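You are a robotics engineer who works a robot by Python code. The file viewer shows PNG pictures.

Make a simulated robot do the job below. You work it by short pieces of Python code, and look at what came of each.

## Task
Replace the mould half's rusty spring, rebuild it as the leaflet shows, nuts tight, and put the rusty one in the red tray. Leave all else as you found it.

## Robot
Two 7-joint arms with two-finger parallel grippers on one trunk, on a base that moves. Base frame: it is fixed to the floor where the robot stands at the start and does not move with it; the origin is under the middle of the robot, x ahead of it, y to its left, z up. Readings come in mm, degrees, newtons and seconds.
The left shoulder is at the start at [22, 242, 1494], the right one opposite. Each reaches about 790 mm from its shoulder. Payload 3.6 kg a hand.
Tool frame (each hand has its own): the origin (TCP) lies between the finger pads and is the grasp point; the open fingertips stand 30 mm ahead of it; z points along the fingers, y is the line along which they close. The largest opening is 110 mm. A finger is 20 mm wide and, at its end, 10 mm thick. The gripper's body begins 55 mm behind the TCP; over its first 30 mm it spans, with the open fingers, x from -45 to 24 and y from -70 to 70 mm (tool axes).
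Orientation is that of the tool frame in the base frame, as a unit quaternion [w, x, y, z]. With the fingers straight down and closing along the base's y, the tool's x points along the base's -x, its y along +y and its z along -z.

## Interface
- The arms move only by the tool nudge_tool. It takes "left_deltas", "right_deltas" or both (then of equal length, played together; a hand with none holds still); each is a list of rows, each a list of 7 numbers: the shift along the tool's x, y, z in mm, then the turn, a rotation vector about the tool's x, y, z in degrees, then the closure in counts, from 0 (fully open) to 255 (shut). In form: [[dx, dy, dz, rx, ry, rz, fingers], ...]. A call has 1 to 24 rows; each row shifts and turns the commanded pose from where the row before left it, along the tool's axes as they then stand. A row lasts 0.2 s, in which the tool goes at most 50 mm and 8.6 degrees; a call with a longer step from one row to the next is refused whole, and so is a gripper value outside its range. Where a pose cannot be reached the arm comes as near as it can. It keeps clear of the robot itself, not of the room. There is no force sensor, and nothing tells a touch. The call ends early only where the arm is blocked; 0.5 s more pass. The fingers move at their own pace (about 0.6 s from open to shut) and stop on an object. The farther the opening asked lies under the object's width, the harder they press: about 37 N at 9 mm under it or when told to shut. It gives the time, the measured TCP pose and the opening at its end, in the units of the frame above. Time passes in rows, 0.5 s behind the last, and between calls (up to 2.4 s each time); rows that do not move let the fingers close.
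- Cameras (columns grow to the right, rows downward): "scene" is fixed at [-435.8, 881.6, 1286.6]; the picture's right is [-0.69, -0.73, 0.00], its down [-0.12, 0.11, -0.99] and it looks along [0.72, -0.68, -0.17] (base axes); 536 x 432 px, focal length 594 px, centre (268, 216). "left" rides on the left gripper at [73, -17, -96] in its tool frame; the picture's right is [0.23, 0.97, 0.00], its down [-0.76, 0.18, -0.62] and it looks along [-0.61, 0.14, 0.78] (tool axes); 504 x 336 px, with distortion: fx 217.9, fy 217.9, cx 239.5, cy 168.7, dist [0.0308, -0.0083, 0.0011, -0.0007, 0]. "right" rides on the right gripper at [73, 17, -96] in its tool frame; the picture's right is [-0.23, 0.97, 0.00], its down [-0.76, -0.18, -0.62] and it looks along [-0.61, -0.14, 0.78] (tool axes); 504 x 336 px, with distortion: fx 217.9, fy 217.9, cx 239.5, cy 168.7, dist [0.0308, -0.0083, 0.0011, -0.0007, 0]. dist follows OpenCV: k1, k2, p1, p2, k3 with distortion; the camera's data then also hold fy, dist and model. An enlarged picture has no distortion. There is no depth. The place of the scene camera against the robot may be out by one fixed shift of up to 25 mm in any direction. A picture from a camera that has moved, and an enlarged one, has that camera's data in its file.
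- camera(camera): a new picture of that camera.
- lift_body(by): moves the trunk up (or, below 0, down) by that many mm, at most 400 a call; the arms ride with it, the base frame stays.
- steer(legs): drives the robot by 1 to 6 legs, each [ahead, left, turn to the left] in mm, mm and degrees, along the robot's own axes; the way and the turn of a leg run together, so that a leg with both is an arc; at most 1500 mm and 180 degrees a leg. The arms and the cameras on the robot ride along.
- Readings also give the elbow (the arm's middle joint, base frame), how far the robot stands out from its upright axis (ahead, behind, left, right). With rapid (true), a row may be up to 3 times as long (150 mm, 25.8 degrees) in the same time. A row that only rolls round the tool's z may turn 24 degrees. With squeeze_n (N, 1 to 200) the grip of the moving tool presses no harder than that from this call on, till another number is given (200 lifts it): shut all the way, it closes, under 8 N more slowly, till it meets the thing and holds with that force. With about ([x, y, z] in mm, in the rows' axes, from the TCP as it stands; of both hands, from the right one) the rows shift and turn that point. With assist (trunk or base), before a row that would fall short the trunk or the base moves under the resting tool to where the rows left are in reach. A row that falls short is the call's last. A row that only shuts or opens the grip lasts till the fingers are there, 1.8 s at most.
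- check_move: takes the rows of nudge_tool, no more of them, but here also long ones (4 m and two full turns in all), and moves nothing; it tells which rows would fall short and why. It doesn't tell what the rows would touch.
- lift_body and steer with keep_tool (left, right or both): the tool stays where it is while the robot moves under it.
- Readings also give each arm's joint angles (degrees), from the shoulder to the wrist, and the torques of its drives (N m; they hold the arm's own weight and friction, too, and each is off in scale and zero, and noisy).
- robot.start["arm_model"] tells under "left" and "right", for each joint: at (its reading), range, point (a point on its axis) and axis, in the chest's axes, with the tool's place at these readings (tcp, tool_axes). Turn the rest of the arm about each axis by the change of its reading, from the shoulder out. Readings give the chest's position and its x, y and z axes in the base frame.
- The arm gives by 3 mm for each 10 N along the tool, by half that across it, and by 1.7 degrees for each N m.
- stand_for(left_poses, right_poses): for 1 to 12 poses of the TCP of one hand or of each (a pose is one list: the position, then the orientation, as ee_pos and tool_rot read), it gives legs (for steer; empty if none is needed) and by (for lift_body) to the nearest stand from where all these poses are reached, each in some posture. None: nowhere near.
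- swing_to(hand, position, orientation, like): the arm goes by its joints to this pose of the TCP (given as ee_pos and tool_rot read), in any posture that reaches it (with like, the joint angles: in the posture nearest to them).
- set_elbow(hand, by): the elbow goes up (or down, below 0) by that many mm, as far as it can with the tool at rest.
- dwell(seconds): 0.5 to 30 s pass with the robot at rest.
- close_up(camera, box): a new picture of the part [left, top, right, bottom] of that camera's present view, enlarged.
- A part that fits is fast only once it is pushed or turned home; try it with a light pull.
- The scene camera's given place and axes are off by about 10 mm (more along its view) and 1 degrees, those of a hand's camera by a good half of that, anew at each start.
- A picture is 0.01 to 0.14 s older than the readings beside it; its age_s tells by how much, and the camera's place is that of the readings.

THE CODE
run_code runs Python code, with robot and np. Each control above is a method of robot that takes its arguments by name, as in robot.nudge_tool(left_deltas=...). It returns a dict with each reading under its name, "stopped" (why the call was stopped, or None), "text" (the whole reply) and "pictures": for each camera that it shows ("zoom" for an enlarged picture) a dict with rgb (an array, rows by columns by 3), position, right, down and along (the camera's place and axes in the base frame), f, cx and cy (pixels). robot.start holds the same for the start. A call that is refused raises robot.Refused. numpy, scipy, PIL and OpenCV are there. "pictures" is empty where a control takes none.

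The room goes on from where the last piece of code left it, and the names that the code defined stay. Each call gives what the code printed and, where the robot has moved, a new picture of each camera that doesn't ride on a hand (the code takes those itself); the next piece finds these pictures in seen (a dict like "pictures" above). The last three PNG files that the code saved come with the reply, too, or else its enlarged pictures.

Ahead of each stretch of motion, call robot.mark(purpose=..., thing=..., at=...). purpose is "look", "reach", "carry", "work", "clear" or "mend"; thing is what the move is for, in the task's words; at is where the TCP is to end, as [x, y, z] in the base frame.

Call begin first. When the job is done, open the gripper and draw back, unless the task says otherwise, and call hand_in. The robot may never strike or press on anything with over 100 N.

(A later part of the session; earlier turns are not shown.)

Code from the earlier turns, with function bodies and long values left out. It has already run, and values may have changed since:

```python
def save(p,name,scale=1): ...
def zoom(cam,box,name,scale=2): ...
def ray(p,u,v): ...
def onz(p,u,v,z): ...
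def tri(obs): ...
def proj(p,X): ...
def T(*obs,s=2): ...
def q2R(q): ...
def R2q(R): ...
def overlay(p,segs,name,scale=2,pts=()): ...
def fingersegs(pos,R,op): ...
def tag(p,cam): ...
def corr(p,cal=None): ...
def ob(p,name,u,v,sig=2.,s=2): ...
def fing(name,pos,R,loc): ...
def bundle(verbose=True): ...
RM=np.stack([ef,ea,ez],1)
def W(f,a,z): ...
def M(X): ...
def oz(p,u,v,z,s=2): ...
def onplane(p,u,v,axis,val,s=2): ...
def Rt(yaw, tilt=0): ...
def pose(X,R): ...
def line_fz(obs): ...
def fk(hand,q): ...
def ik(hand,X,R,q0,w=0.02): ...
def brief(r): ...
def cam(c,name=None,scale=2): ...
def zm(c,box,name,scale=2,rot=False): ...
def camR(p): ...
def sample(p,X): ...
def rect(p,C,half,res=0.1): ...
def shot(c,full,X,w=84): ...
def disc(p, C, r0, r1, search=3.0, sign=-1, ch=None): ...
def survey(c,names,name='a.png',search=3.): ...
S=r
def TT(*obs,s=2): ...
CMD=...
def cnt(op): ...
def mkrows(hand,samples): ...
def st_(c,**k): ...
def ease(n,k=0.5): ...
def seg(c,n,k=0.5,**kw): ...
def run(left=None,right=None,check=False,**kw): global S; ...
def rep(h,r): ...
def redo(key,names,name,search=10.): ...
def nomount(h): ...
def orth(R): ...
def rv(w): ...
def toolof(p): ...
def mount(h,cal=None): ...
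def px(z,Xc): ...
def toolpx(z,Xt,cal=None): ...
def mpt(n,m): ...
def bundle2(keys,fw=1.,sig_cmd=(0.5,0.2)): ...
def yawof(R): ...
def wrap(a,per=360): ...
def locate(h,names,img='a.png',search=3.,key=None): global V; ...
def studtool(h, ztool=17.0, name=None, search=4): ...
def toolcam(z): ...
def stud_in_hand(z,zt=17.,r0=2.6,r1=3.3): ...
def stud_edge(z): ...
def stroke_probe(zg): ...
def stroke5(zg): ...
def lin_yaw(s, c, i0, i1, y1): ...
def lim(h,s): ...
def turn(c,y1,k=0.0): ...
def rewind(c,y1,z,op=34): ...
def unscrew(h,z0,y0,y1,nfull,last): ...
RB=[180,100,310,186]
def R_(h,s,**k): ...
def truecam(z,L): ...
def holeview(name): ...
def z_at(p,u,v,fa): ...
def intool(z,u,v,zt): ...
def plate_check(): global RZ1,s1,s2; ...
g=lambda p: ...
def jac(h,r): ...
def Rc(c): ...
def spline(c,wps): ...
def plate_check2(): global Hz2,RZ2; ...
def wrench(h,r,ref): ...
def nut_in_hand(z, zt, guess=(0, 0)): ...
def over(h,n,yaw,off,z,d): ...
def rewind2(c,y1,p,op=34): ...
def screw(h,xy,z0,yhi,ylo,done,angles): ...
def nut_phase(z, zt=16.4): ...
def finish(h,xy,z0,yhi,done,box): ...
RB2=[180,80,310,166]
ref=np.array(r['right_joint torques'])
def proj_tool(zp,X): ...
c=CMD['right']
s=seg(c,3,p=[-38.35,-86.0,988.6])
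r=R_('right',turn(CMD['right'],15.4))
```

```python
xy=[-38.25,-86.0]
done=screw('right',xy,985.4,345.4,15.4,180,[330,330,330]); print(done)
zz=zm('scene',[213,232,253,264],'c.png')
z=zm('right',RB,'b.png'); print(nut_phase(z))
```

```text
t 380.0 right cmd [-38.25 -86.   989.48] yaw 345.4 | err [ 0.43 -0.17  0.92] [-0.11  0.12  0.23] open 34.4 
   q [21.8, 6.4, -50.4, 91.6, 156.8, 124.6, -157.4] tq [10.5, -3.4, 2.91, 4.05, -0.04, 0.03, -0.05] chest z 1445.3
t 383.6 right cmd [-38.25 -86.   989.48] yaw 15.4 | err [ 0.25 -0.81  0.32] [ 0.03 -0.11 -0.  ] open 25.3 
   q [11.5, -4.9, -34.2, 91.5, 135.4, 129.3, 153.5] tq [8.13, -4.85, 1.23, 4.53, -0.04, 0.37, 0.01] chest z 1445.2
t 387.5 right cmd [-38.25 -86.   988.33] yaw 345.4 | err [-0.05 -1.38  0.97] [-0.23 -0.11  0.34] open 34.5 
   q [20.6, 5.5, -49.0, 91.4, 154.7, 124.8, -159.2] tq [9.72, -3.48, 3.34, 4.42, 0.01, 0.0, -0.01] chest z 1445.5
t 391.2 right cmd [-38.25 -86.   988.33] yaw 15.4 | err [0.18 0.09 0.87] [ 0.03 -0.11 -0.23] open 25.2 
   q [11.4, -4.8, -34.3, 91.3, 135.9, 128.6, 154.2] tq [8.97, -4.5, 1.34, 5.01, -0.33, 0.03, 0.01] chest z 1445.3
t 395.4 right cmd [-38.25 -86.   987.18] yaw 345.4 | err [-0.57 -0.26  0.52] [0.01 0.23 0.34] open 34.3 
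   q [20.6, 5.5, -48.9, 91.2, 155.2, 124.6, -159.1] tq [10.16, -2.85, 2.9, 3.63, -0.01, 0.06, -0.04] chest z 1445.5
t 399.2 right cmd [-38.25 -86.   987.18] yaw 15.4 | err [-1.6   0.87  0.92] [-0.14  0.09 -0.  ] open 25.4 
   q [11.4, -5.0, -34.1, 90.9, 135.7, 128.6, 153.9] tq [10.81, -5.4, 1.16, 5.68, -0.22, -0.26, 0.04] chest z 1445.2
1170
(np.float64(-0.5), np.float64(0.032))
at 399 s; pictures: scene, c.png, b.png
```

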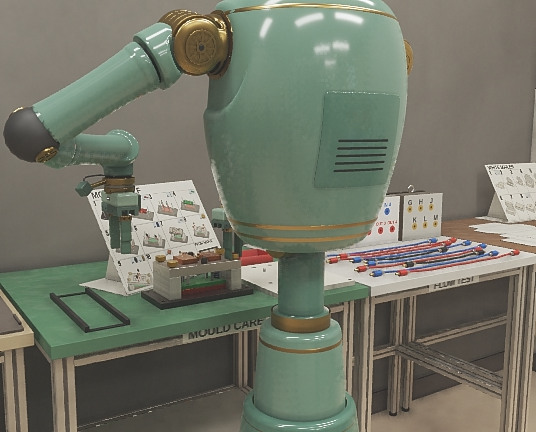

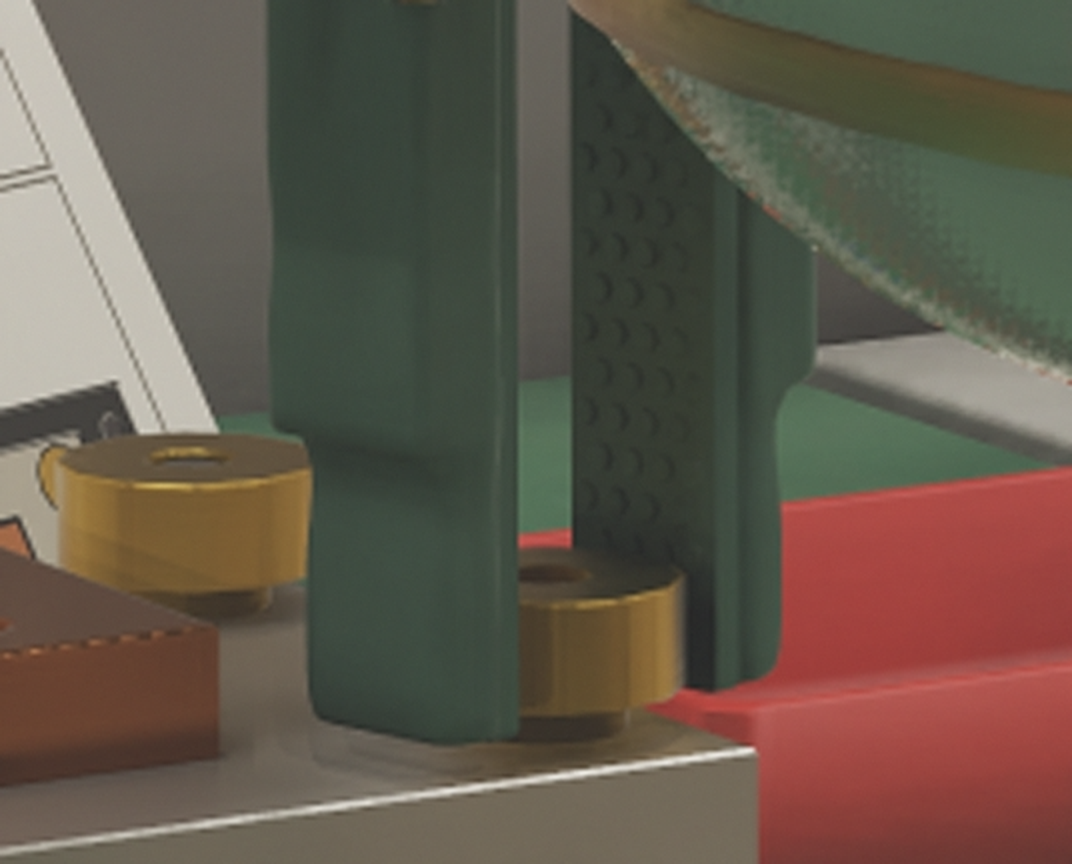

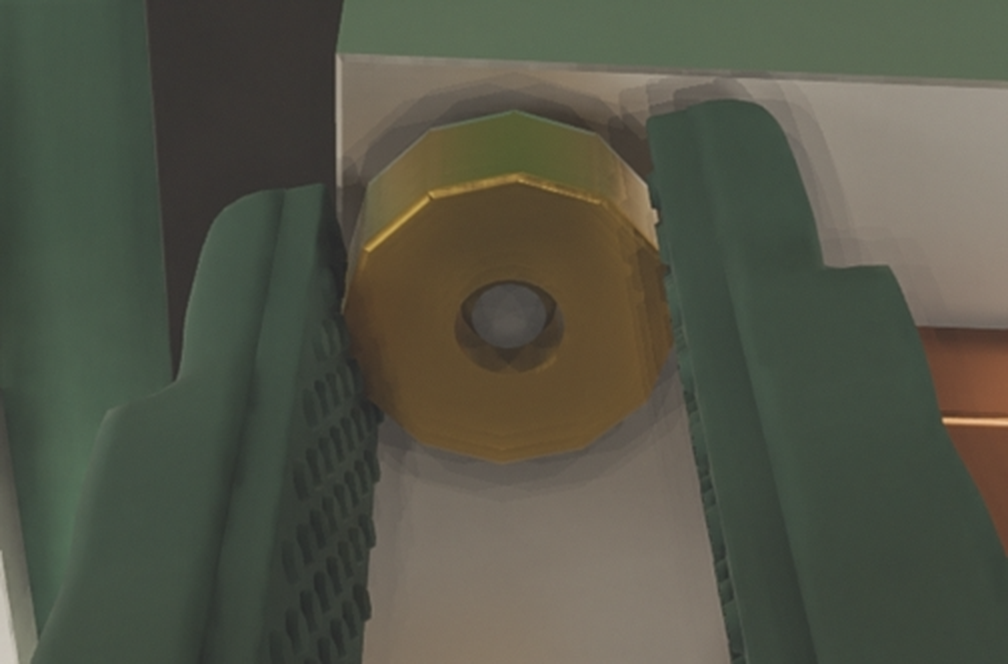

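```python
try:
    done=finish('right',xy,985.4,345.4,1170,RB); print(done)
except Exception as e: print('ERR',e)
zz=zm('scene',[213,232,253,264],'c.png')
print(CMD['right'])
```

```text
t 403.0 right cmd [-38.25 -86.   985.84] yaw 345.4 | err [ 0.39 -0.48  0.96] [-0.   -0.11  0.23] open 33.9 
   q [19.9, 4.9, -47.9, 90.9, 153.9, 124.5, -159.8] tq [9.29, -3.76, 3.16, 4.31, 0.01, -0.04, -0.08] chest z 1445.7
t 407.0 right cmd [-38.25 -86.   985.84] yaw 51.4 | err [-0.42 -0.53  0.66] [ 0.06 -0.1   0.52] open 25.1 
   q [11.1, -5.0, -33.9, 91.0, 135.9, 128.1, 117.4] tq [9.43, -4.56, 1.63, 4.56, -0.41, 0.1, 0.32] chest z 1445.2
1464 phase (np.float64(-2.0), np.float64(0.019)) torque 0.32
t 407.6 right cmd [-38.25 -86.   985.84] yaw 42.4 | err [-0.24 -0.4   0.66] [ 0.05 -0.1   0.71] open 25.3 
   q [11.7, -4.6, -34.6, 90.6, 136.9, 127.9, 127.0] tq [9.04, -4.96, 1.53, 5.07, -0.34, 0.18, 0.49] chest z 1444.3
1473 phase (np.float64(-4.5), np.float64(0.024)) torque 0.49
t 408.1 right cmd [-38.25 -86.   985.84] yaw 33.4 | err [-0.59 -0.67  0.76] [-0.04  0.11  0.48] open 25.6 
   q [11.0, -5.5, -33.4, 90.8, 135.1, 128.4, 134.6] tq [9.15, -4.8, 1.15, 5.48, -0.32, 0.08, 0.28] chest z 1443.2
1482 phase (np.float64(-14.0), np.float64(0.02)) torque 0.28
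1482
{'p': array([-38.25, -86.  , 985.84]), 'yaw': np.float64(33.39999999999998), 'tilt': np.float64(0.0), 'op': np.float64(10.0), 'roll': np.float64(0.0)}
at 408 s; pictures: scene, b.png, c.png
```

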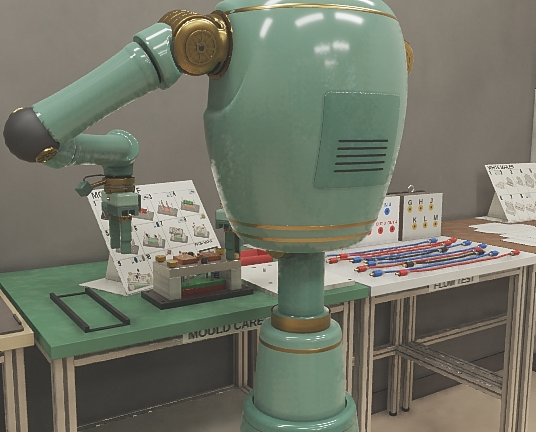

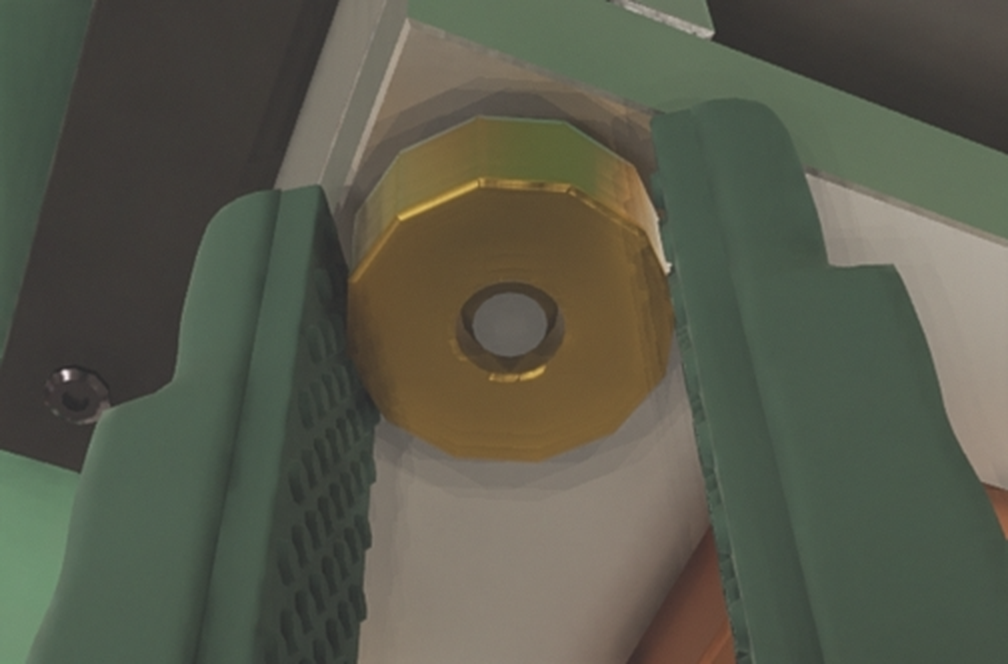

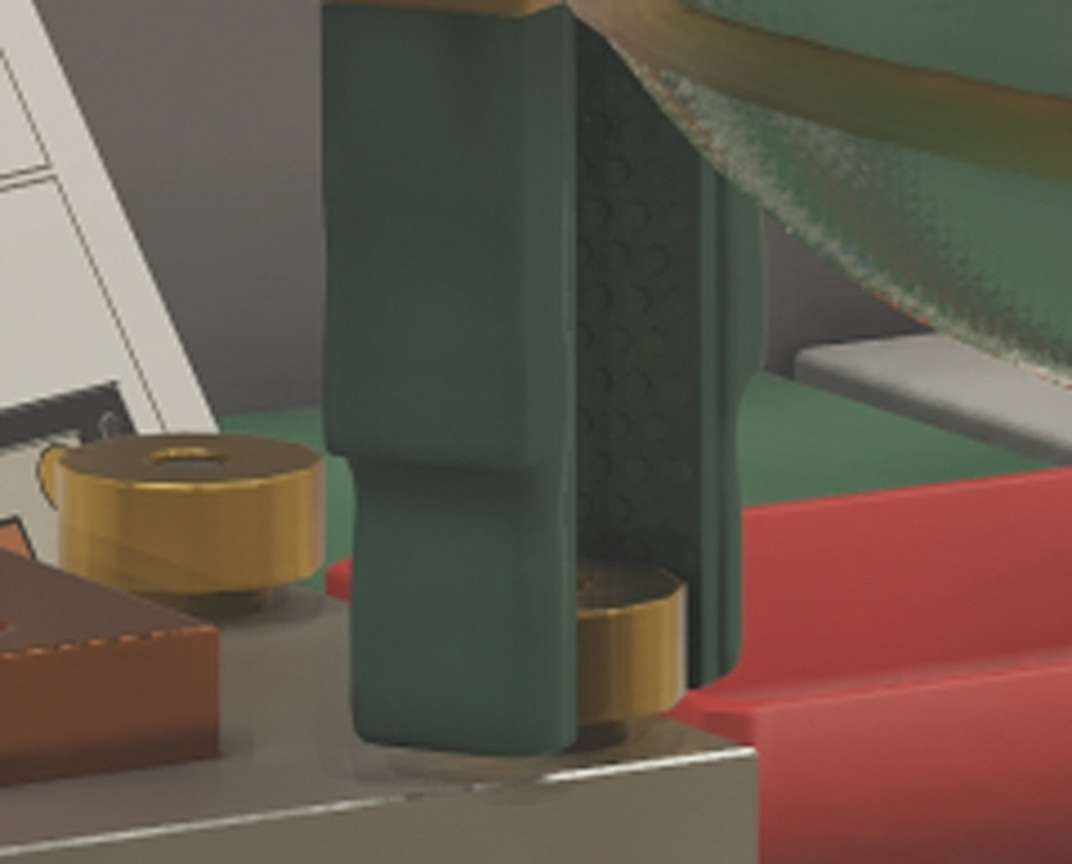

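```python
print(S['text'])
from scipy.spatial.transform import Rotation as RR_
def quat(R): q=RR_.from_matrix(R).as_quat(); return [float(q[3]),float(q[0]),float(q[1]),float(q[2])]
for yaw in (0,180):
  for tilt in (-35,35):
    print(yaw,tilt,(RM.T@Rt(yaw,tilt)).round(2).tolist())
```

```text
t: 408.1
left_ee_pos: [704.6, 209.5, 1050.8]
left_tool_rot: [0.0, 0.771, 0.637, 0.002]
left_opening: 59.4
left_joint angles: [16.3, 59.5, -46.3, 124.7, 82.9, -104.5, -5.3]
left_joint torques: [7.41, 7.16, 4.98, 4.03, -0.07, -0.04, -0.05]
left_elbow: [553.1, 456.1, 1276.4]
right_ee_pos: [705.0, -118.9, 986.6]
right_tool_rot: [-0.001, -0.201, 0.98, 0.0]
right_opening: 25.6
right_joint angles: [11.0, -5.5, -33.4, 90.8, 135.1, 128.4, 134.6]
right_joint torques: [9.15, -4.8, 1.15, 5.48, -0.32, 0.08, 0.28]
right_elbow: [440.1, -235.2, 1141.8]
right joints allow a turn about the tool's z of: [0.0, -330.0]
trunk travel left (down, up): [-557.0, 206.0]
robot x, y, heading: [370.2, -23.0, -10.0]
stands out: [393.0, 279.0, 576.0, 300.0]
chest position: [380.4, -23.6, 1443.2]
chest axes: [[0.984, -0.1775, -0.0136], [0.1775, 0.9841, -0.0003], [0.0134, -0.0021, 0.9999]]
0 -35 [[-0.82, 0.0, -0.57], [-0.0, 1.0, -0.0], [0.57, 0.0, -0.82]]
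0 35 [[-0.82, 0.0, 0.57], [-0.0, 1.0, 0.0], [-0.57, 0.0, -0.82]]
180 -35 [[0.82, -0.0, -0.57], [-0.0, -1.0, -0.0], [-0.57, 0.0, -0.82]]
180 35 [[0.82, -0.0, 0.57], [-0.0, -1.0, 0.0], [0.57, -0.0, -0.82]]
at 408 s; pictures: none, as the robot has not moved
```

```python
p=cam('right','a.png'); p2=cam('left','b.png')
def pose(p,yaw,tilt): return [float(v) for v in W(*p)]+quat(Rt(yaw,tilt))
for yaw in (0,180):
  for tilt in (0,20,30,40):
    t=np.radians(tilt); off=np.array([-np.sin(t),0,np.cos(t)])*22
    P=[pose(np.array([20.5,-285,892])+off,yaw,tilt),pose(np.array([255,-305,882])+off,yaw,tilt),pose(np.array([255,-305,925])+off,yaw,tilt)]
    print(yaw,tilt,robot.stand_for(right_poses=P)['text'])
```

```text
0 0 legs: [[75.0, 0.0, 0.0], [0.0, 0.0, 15.0]]
by: -200.0
0 20 legs: []
by: -300.0
0 30 legs: [[0.0, 0.0, 15.0]]
by: -200.0
0 40 legs: []
by: -200.0
180 0 legs: [[75.0, 0.0, 0.0], [0.0, 0.0, 15.0]]
by: -200.0
180 20 legs: []
by: -300.0
180 30 legs: [[0.0, 0.0, 15.0]]
by: -200.0
180 40 legs: []
by: -200.0
at 408 s; pictures: scene, a.png, b.png
```

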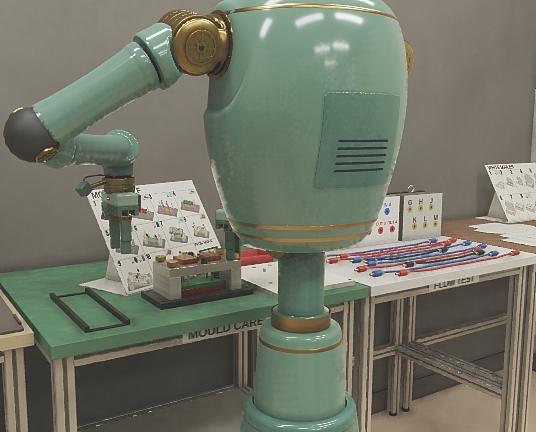

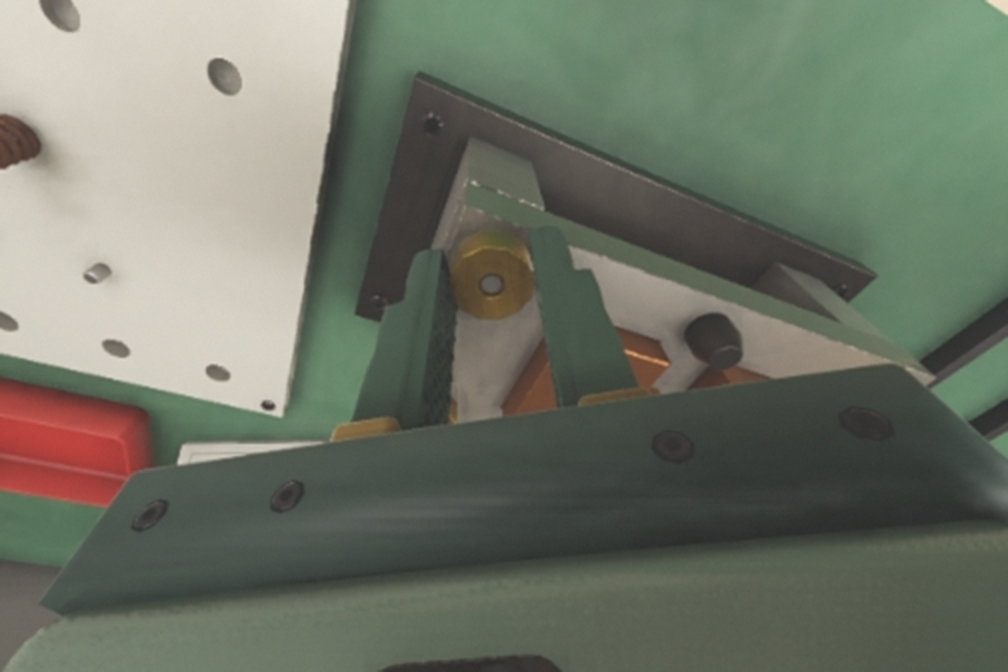

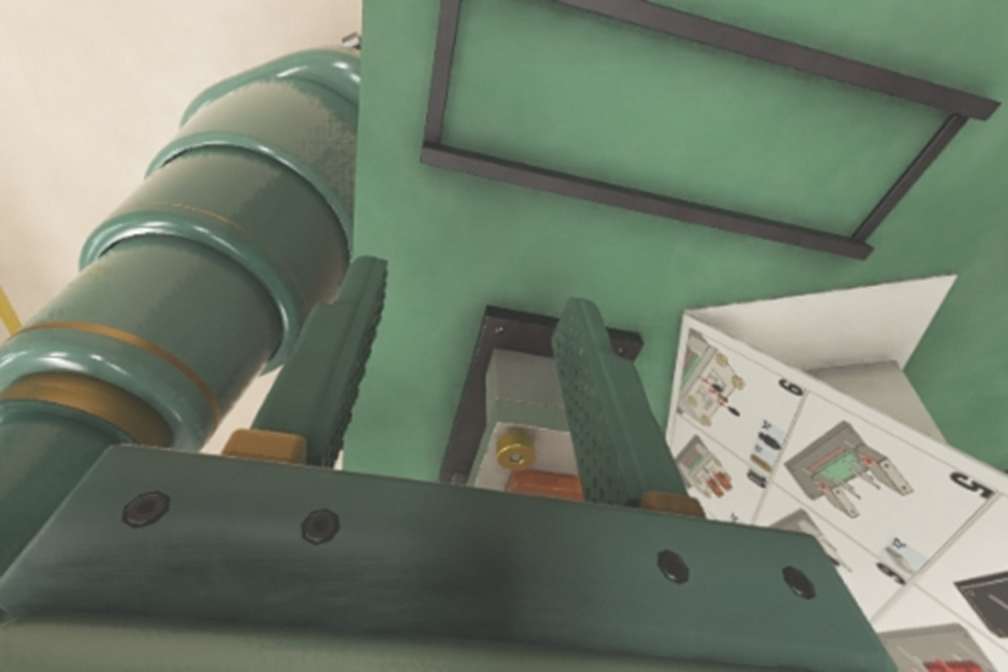

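```python
am=robot.start['arm_model']['right']
for k in am: print(k,am[k])
c=CMD['right']; o=st_(c,op=36)
def test(p,yaw,tilt):
    s=[o]+spline(o,[(3,dict(p=[-37,-88,1010])),(10,dict(p=[20,-280,980],yaw=yaw,tilt=tilt)),(22,dict(p=p))])
    return run(right=s,check=True)['text']
for tilt in (35,45,55):
    t=np.radians(tilt); off=np.array([-np.sin(t),0,np.cos(t)])*22
    for df in (0,60,100):
        for dz in (0,50,100,150,200):
            tx=test(np.array([255-df,-300,884+dz])+off,20,tilt)
            if tx.startswith('every'): print(tilt,df,dz,'ok'); break
        else: print(tilt,df,tx[:300])
```

```text
at [29.34, -12.53, 24.88, 96.59, 84.32, 160.15, 80.2]
range [[-66.0, 170.0], [-23.0, 147.0], [-147.0, 147.0], [2.0, 144.0], [-164.0, 164.0], [-164.0, 164.0], [-172.0, 172.0]]
point [[19.5, -173.6, 0.3], [19.5, -241.6, 0.3], [64.3, -221.3, -79.4], [193.2, -186.0, -254.5], [281.2, -221.0, -235.5], [433.0, -305.7, -145.3], [433.4, -305.7, -200.3]]
axis [[0.0, -1.0, 0.0], [-0.8715, 0.0, -0.4903], [0.4786, 0.2168, -0.8508], [-0.2703, -0.8856, -0.3777], [0.7749, -0.4329, 0.4605], [0.8568, -0.1474, -0.4942], [0.007, 0.0001, -1.0]]
slides [False, False, False, False, False, False, False]
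tcp [434.3, -305.7, -335.3]
tool_axes [[-1.0, 0.0001, -0.007], [0.0001, 1.0, 0.0001], [0.007, 0.0001, -1.0]]
35 0 50 ok
35 60 0 ok
35 100 0 ok
45 0 150 ok
45 60 150 ok
45 100 150 ok
55 0 right hand would fall short: row 18, 19, 20, 21, 22 (row 18: joint 5, 7 at its end (1 is at the shoulder); short by 8.0 mm and 0.0 degrees; another posture of the arm reaches the last pose; with assist the robot looks for a place from which the rows are in reach)
55 60 right hand would fall short: row 21 (row 21: joint 5 at its end (1 is at the shoulder); short by 9.0 mm and 0.0 degrees; another posture of the arm reaches the last pose; with assist the robot looks for a place from which the rows are in reach)
55 100 50 ok
at 408 s; pictures: scene
```

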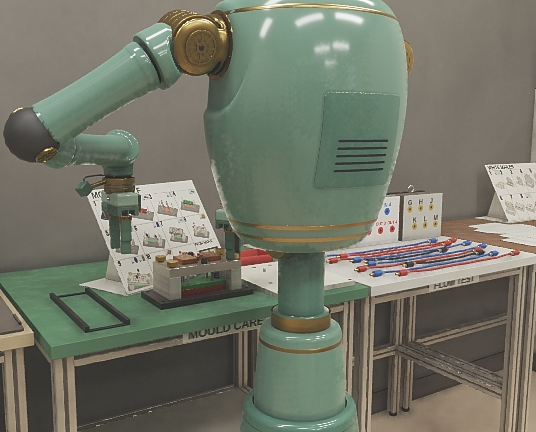

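```python
def gp(p,tilt,zt=18.): t=np.radians(tilt); return np.array(p,float)+np.array([-np.sin(t),0,np.cos(t)])*zt
def test2(yaw,tilt,dz,ft=262):
    up=np.array([0,0,dz])
    s=[o]+spline(o,[(2,dict(p=[-37,-88,1010])),(10,dict(p=gp([20.5,-285,892],tilt,60)+up,yaw=yaw,tilt=tilt)),(12,dict(p=gp([20.5,-285,892],tilt)+up))])
    s+=spline(s[-1],[(2,dict(p=gp([30,-286,930],tilt)+up)),(8,dict(p=gp([ft-10,-308,925],tilt)+up)),(11,dict(p=gp([ft,-310,881],tilt)+up))])
    return run(right=s,check=True)['text']
for yaw in (0,180):
  for tilt in (25,30,35,40):
    for dz in (70,100,130):
        print(yaw,tilt,dz,test2(yaw,tilt,dz)[:200])
```

```text
0 25 70 right hand would fall short: row 24 (row 24: the arm is stretched; short by 7.0 mm and 0.0 degrees; the last pose is in reach with the trunk moved by -100.0 mm; with assist the robot looks for a place
0 25 100 every row is in reach
0 25 130 every row is in reach
0 30 70 every row is in reach
0 30 100 every row is in reach
0 30 130 every row is in reach
0 35 70 every row is in reach
0 35 100 every row is in reach
0 35 130 every row is in reach
0 40 70 every row is in reach
0 40 100 every row is in reach
0 40 130 every row is in reach
180 25 70 right hand would fall short: row 24 (row 24: the arm is stretched; short by 9.0 mm and 0.0 degrees; the last pose is in reach with the trunk moved by -100.0 mm; with assist the robot looks for a place
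180 25 100 every row is in reach
180 25 130 every row is in reach
180 30 70 every row is in reach
180 30 100 every row is in reach
180 30 130 every row is in reach
180 35 70 every row is in reach
180 35 100 every row is in reach
180 35 130 every row is in reach
180 40 70 every row is in reach
180 40 100 every row is in reach
180 40 130 every row is in reach
at 408 s; pictures: scene
```

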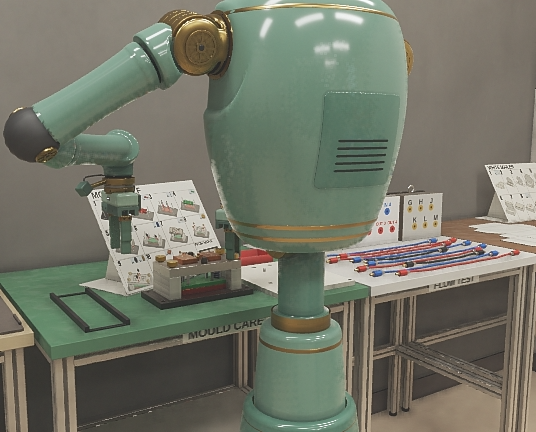

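```python
c=CMD['right']; o=st_(c,op=38)
G=gp([20.5,-285,892],30); H=gp([20.5,-285,892],30,58)
robot.mark(purpose='reach',thing='rusty spring',at=[float(v) for v in W(*G)])
s=spline(o,[(3,dict(p=[-38,-87,1012])),(7,dict(p=[-28,-170,1040],yaw=17,tilt=13)),(13,dict(p=H+[0,0,100],yaw=0,tilt=30))])
s=[o]+s; print(lim('right',s))
r=R_('right',s)
p=cam('right','a.png')
if not r['stopped']:
    before={h:M(r[h+'_ee_pos']) for h in ('left','right')}
    r=robot.lift_body(by=-100); print(r['text']); S=r
    for h in ('left','right'): print(h,M(r[h+'_ee_pos'])-before[h])
    p=cam('right','b.png')
```

```text
(14, np.float64(28.2), np.float64(6.9))
t 411.6 right cmd [  -8.5  -285.   1042.23] yaw 0.0 | err [-0.19 -0.02  2.87] [ 0.27  0.22 -0.15] open 37.8 
   q [-9.7, -3.6, 0.8, 121.8, 147.6, 97.8, 148.4] tq [5.24, -1.0, -0.22, 4.35, -0.12, -0.41, 0.01] chest z 1443.6
t: 413.4
left_ee_pos: [705.8, 209.3, 949.9]
left_tool_rot: [0.001, 0.772, 0.636, 0.002]
left_opening: 59.4
left_joint angles: [26.0, 64.1, -58.7, 126.0, 80.4, -96.4, -4.1]
left_joint torques: [6.98, 6.38, 4.81, 3.51, -0.1, -0.04, -0.06]
left_elbow: [574.4, 458.0, 1205.8]
right_ee_pos: [697.1, -320.6, 944.7]
right_tool_rot: [0.256, 0.093, 0.962, -0.023]
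right_opening: 37.8
right_joint angles: [-10.2, -3.2, 0.3, 123.2, 148.1, 96.8, 149.4]
right_joint torques: [4.41, -0.92, 0.38, 4.55, 0.08, -0.41, 0.02]
right_elbow: [330.4, -241.3, 1037.4]
trunk travel left (down, up): [-457.0, 306.0]
robot x, y, heading: [370.2, -23.0, -10.0]
stands out: [394.0, 279.0, 584.0, 298.0]
chest position: [390.0, -24.4, 1346.3]
chest axes: [[0.9832, -0.1773, -0.0423], [0.1775, 0.9841, -0.0001], [0.0417, -0.0074, 0.9991]]
left [   0.96    0.28 -100.8 ]
right [  -0.47   -1.31 -100.4 ]
at 413 s; pictures: scene, a.png, b.png
```

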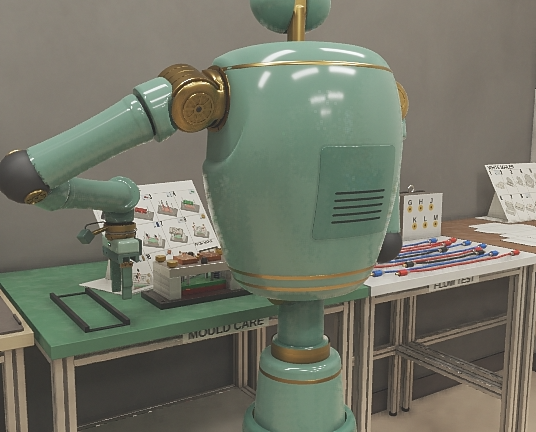

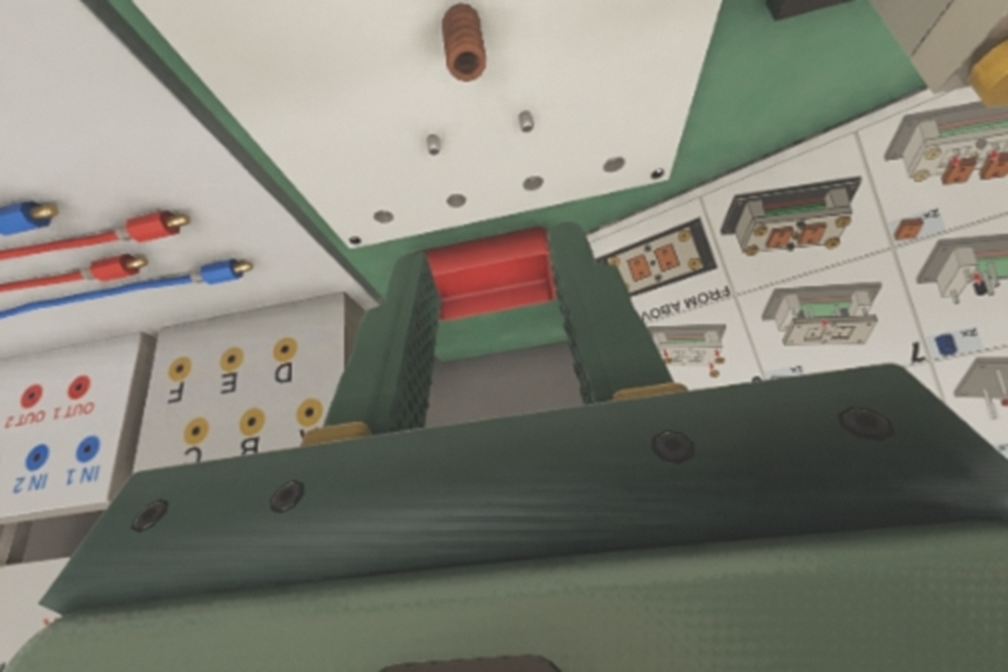

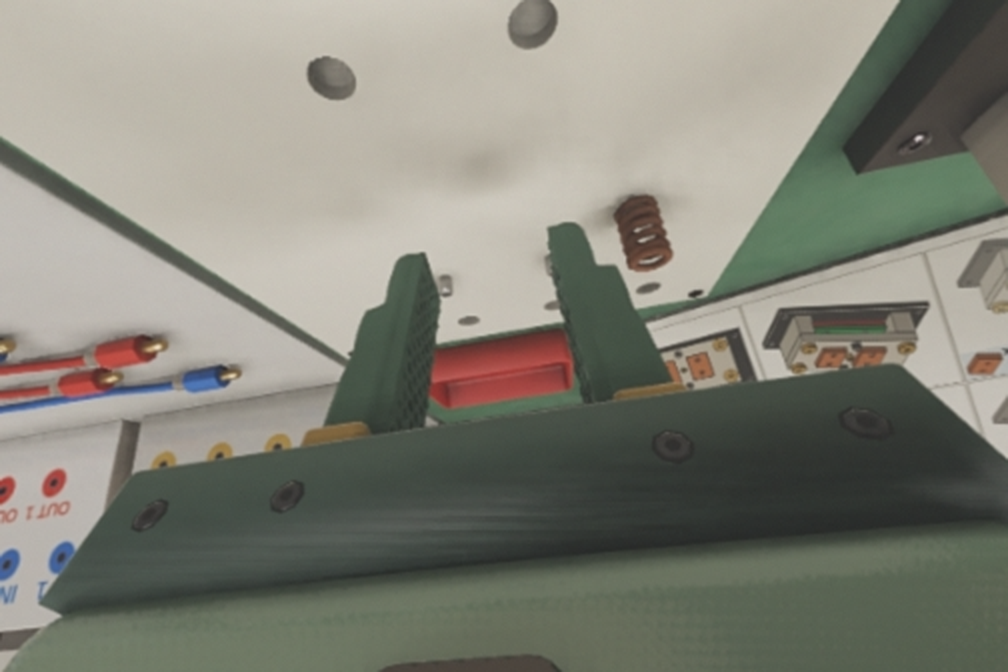

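```python
for h in ('left','right'):
    CMD[h]=st_(CMD[h],p=CMD[h]['p']-[0,0,100])
pb=cam('right','a.png')
z=zm('right',[270,80,370,147],'b.png')
zs=zm('scene',[138,215,258,312],'c.png')
for (u,v) in [(637,208),(650,258)]:
    for zz_ in (872.5,881.5,903.5): print(u,v,zz_,M(oz(pb,u,v,zz_)))
```

```text
637 208 872.5 [  57.99 -219.52  872.5 ]
637 208 881.5 [  45.02 -223.43  881.5 ]
637 208 903.5 [  13.3 -233.   903.5]
650 258 872.5 [ 106.93 -205.78  872.5 ]
650 258 881.5 [  90.34 -210.71  881.5 ]
650 258 903.5 [  49.77 -222.76  903.5 ]
at 413 s; pictures: a.png, b.png, c.png
```

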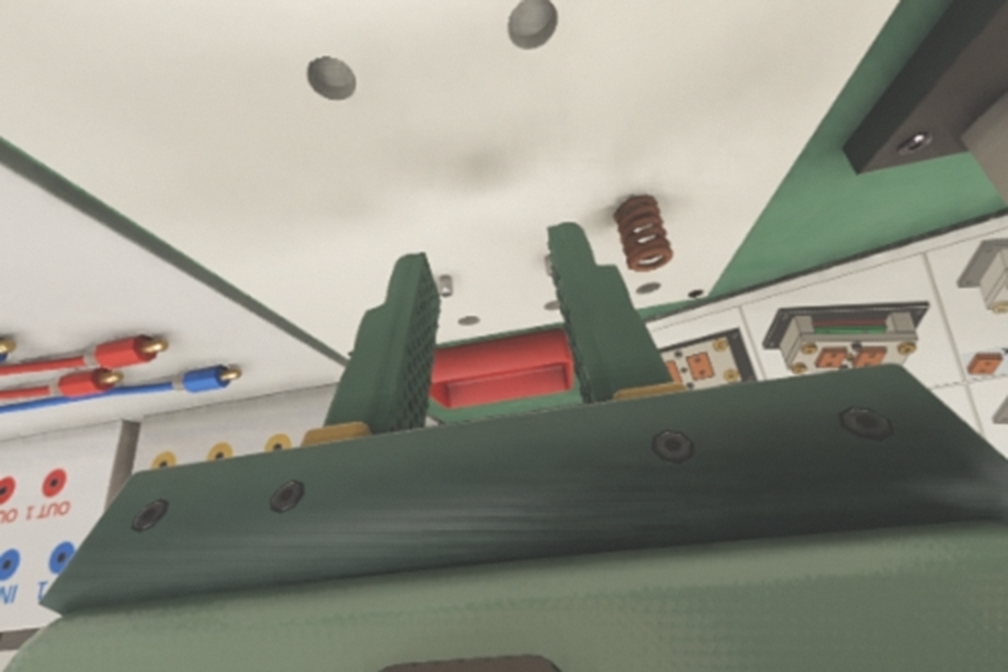

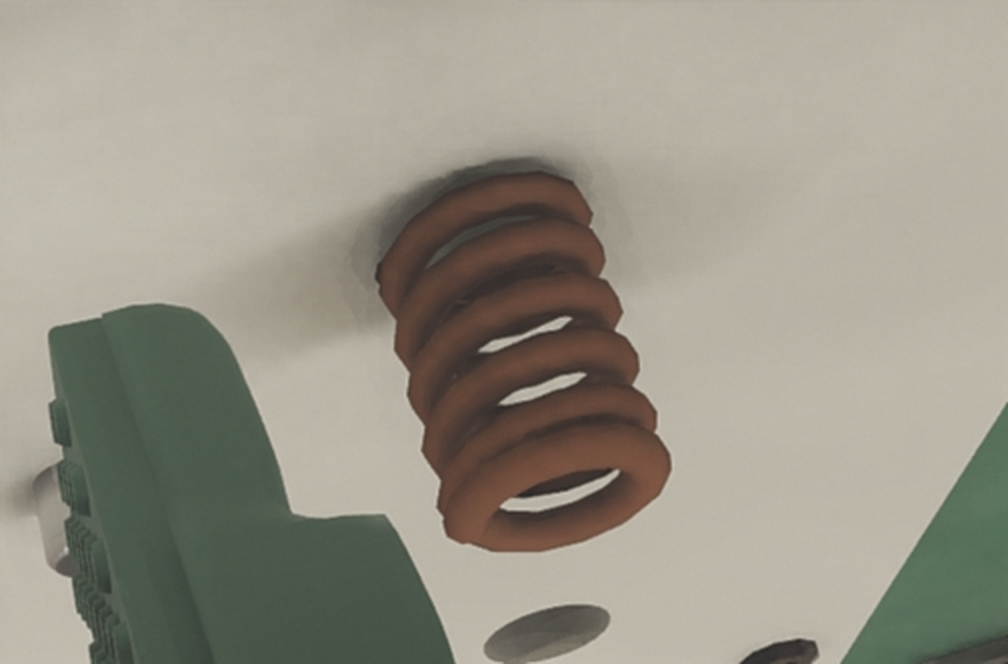

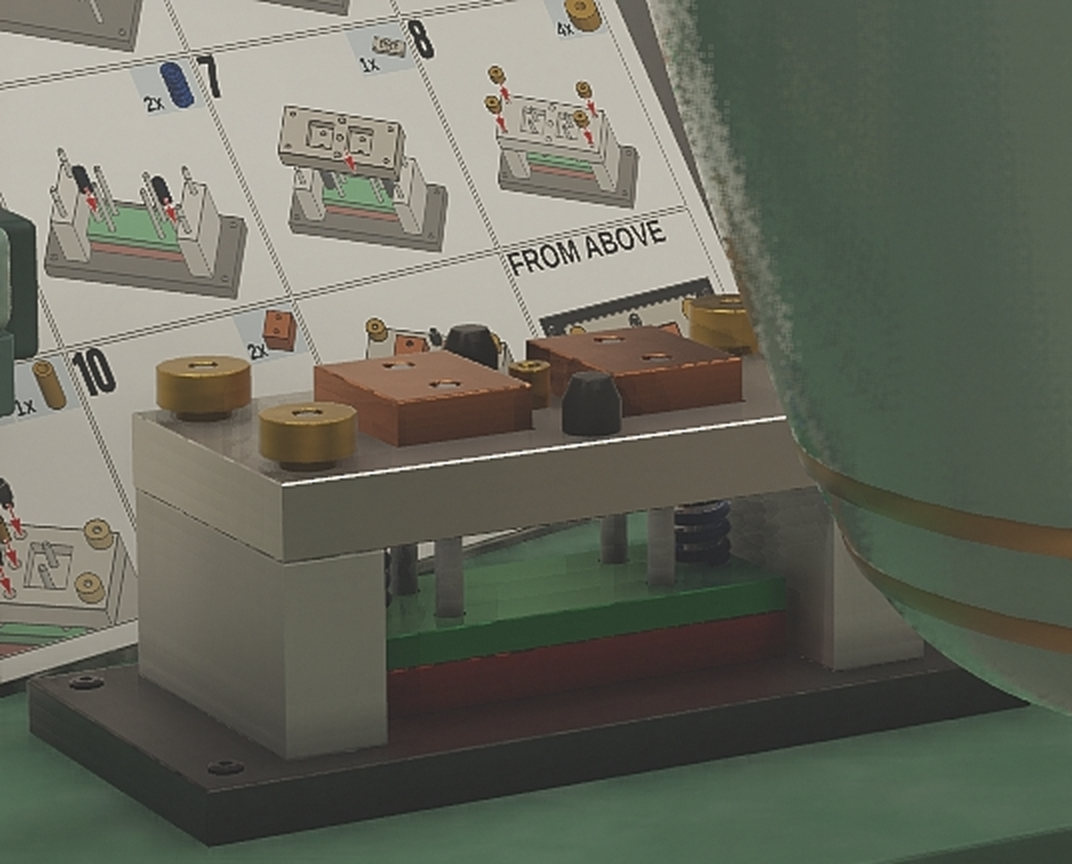

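```python
print('top centre',M(oz(z,557,487,902.0)), 'left/right',M(oz(z,442,518,902.0)),M(oz(z,671,460,902.0)))
print('base l/r',M(oz(z,376,276,874.3)),M(oz(z,592,212,874.3)))
print('pins',M(oz(pb,446,276,872.5)),M(oz(pb,548,256,872.5)), 'pin top',M(oz(pb,446,293,884)))
pa=dict(pb); pa['position']=np.array(pb['position'])+RM@np.array([0.47,1.31,100.4])
print('before: base',M(oz(pa,460,22,874)),'top',M(oz(pa,466,62,902)))
print('pins before',M(oz(pa,433,139,872.5)),M(oz(pa,526,116,872.5)))
zt_=zm('right',[200,150,300,217],'b.png')
```

```text
top centre [  52.99 -221.8   902.  ] left/right [  54.6  -231.18  902.  ] [  52.07 -212.63  902.  ]
base l/r [  57.63 -230.4   874.3 ] [  54.64 -211.58  874.3 ]
pins [  83.64 -316.6   872.5 ] [  83.8  -261.23  872.5 ] pin top [  81.42 -316.96  884.  ]
before: base [  21.8 -283.1  874. ] top [  21.61 -282.93  902.  ]
pins before [  85.8  -315.79  872.5 ] [  85.62 -256.7   872.5 ]
at 413 s; pictures: b.png
```

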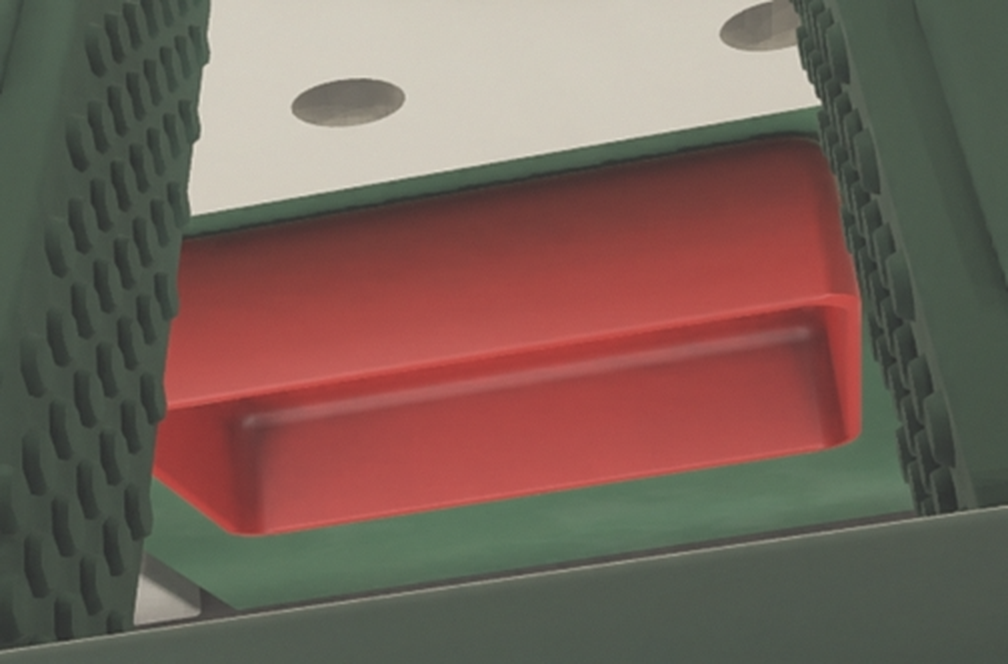

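```python
c=CMD['right']; G=gp([54,-221.4,892],30)-[0,0,1.5]
robot.mark(purpose='reach',thing='rusty spring',at=[float(v) for v in W(*G)])
s=spline(c,[(5,dict(p=[12,-228,947],op=44)),(7,dict(p=[28,-221.8,932])),(11,dict(p=G,op=38))])
print(lim('right',s)); print(np.array([[*x['p'],x['op']] for x in s]).round(1))
r=R_('right',s)
p=cam('right','a.png'); z=zm('right',RB2,'b.png')
```

```text
(11, np.float64(15.3), np.float64(0.0))
[[  -7.  -276.5  943.3   39. ]
 [  -3.7 -263.4  944.5   40.6]
 [   0.9 -248.8  945.7   42.2]
 [   6.3 -236.   946.6   43.5]
 [  12.  -228.   947.    44. ]
 [  20.  -223.8  941.3   44. ]
 [  28.  -221.8  932.    44. ]
 [  33.9 -221.6  924.    43.1]
 [  39.4 -221.5  915.5   41. ]
 [  43.4 -221.4  908.8   38.9]
 [  45.  -221.4  906.1   38. ]]
t 416.0 right cmd [  45.   -221.4   906.09] yaw 0.0 | err [-0.03  0.87  0.91] [-0.26  0.28 -0.41] open 37.8 
   q [-0.7, -3.8, -10.1, 106.5, 144.4, 88.7, 163.6] tq [6.65, -2.2, 0.12, 5.05, -0.13, -0.43, -0.05] chest z 1342.8
at 416 s; pictures: scene, a.png, b.png
```

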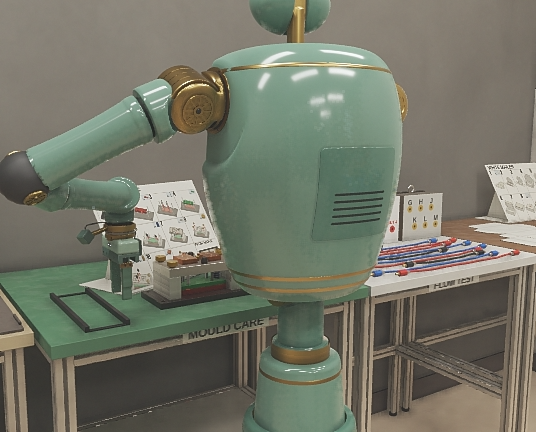

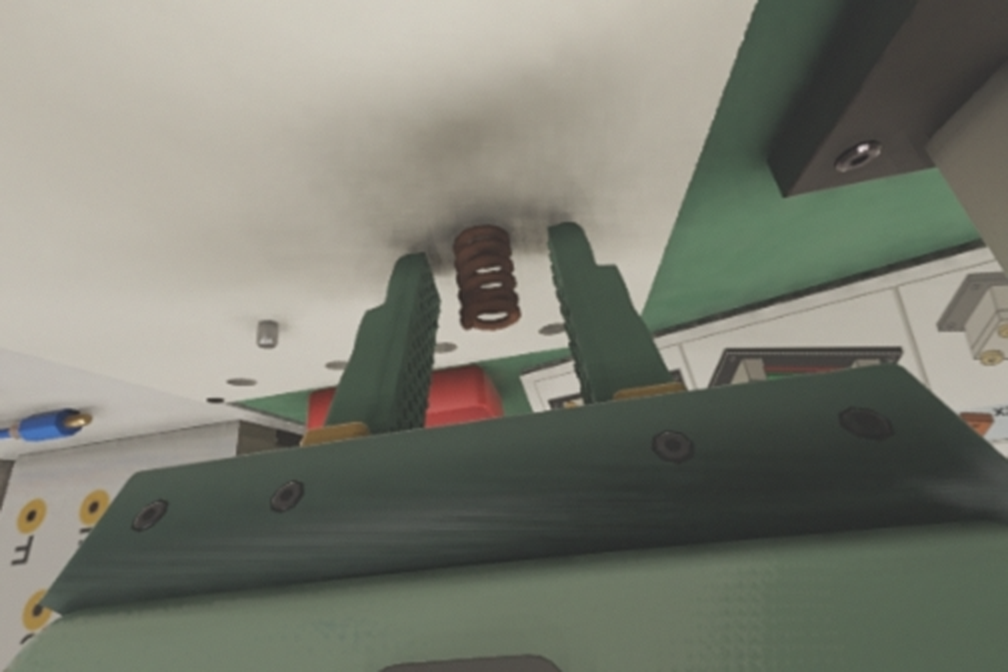

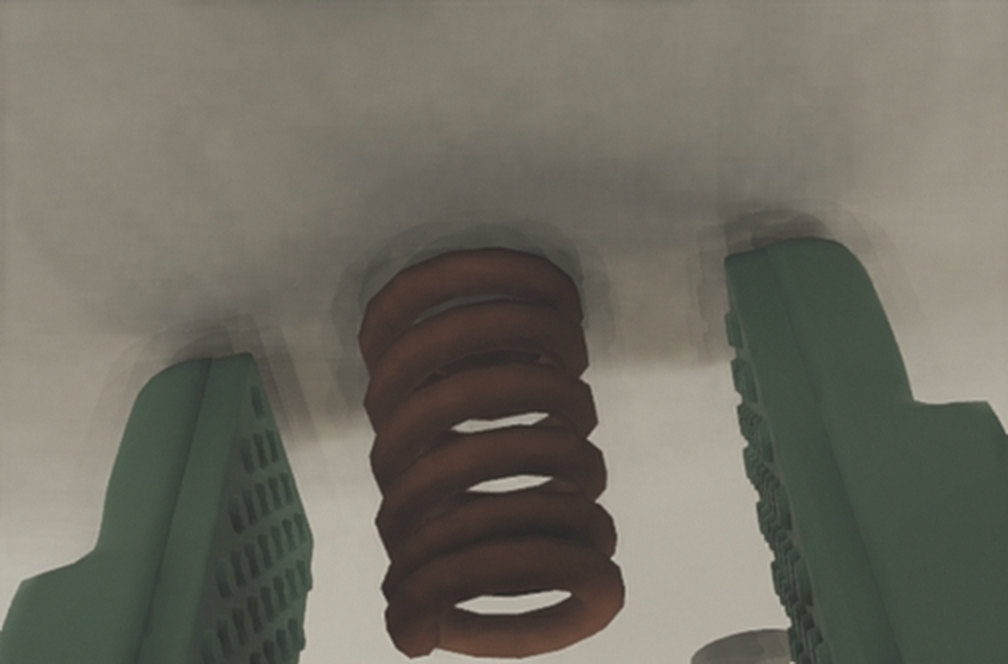

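```python
print('base',M(oz(z,359,337,874.3)),M(oz(z,581,298,874.3)))
print('top',M(oz(z,385,610,902)),M(oz(z,625,588,902)))
tp,tR=toolof(z); print('tool',M(tp))
# tray from the earlier view
for nm,(u,v) in dict(nearL=(852,298),farL=(852,440),farR=(240,536),near=(500,352),far=(550,490)).items():
    print(nm,[M(oz(zt_,u,v,zz_)).round(0).tolist() for zz_ in (886,890)])
print('foot',M(oz(zt_,500,180,860)),M(oz(zt_,810,140,860)))
print('far inner floor edge',M(oz(zt_,520,365,863)))
c=CMD['right']; g=st_(c,op=3)
Tg=gp([262,-312,892-10.5],30)-[0,0,1.5]
s=[g]+spline(g,[(3,dict(p=c['p']+[4,-2,32])),(9,dict(p=[170,-285,945])),(14,dict(p=Tg+[-8,0,42]))])
print(lim('right',s),run(right=s,check=True)['text']); print(Tg)
```

```text
base [  54.98 -231.75  874.3 ] [  55.82 -212.88  874.3 ]
top [  50.26 -230.83  902.  ] [  53.9  -212.92  902.  ]
tool [  46.09 -220.53  906.14]
nearL [[226.0, -252.0, 886.0], [213.0, -253.0, 890.0]]
farL [[320.0, -252.0, 886.0], [304.0, -253.0, 890.0]]
farR [[322.0, -381.0, 886.0], [306.0, -377.0, 890.0]]
near [[224.0, -310.0, 886.0], [211.0, -309.0, 890.0]]
far [[323.0, -315.0, 886.0], [307.0, -313.0, 890.0]]
foot [ 213.34 -305.24  860.  ] [ 219.45 -254.04  860.  ]
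far inner floor edge [ 307.63 -315.67  863.  ]
(15, np.float64(29.4), np.float64(0.0)) every row is in reach
[ 253.   -312.    895.59]
at 416 s; pictures: scene
```

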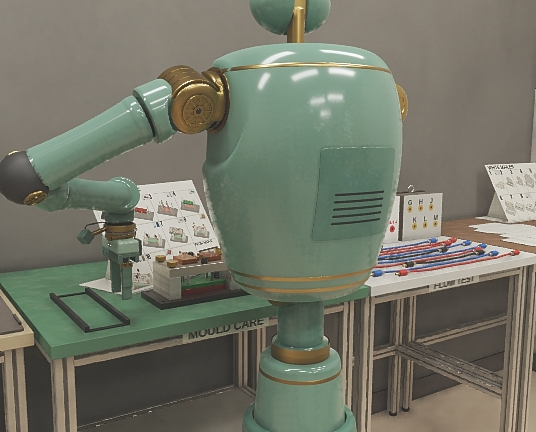

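```python
r=R_('right',[g])
z=zm('right',RB,'a.png')
if 14<r['right_opening']<20:
    robot.mark(purpose='carry',thing='rusty spring into the red tray',at=[float(v) for v in W(*Tg)])
    r=R_('right',s[1:]); ref=np.array(r['right_joint torques'])
    p=cam('right','b.png'); z2=zm('right',[150,50,350,183],'c.png')
```

```text
t 416.6 right cmd [  45.   -221.4   906.09] yaw 0.0 | err [0.06 0.88 0.51] [-0.26  0.28 -0.41] open 17.4 
   q [-0.7, -3.8, -10.1, 106.4, 144.5, 88.6, 163.6] tq [7.33, -2.06, 0.18, 5.22, -0.13, -0.42, -0.03] chest z 1342.8
t 419.9 right cmd [ 245.   -312.    937.59] yaw 0.0 | err [-1.63 -0.4   0.21] [-0.26  0.28 -0.41] open 17.4 
   q [39.2, -7.5, 18.3, 60.7, 147.7, 76.8, 145.9] tq [16.23, -0.43, -0.87, 4.53, 0.07, -0.43, 0.02] chest z 1342.3
at 420 s; pictures: scene, a.png, b.png, c.png
```

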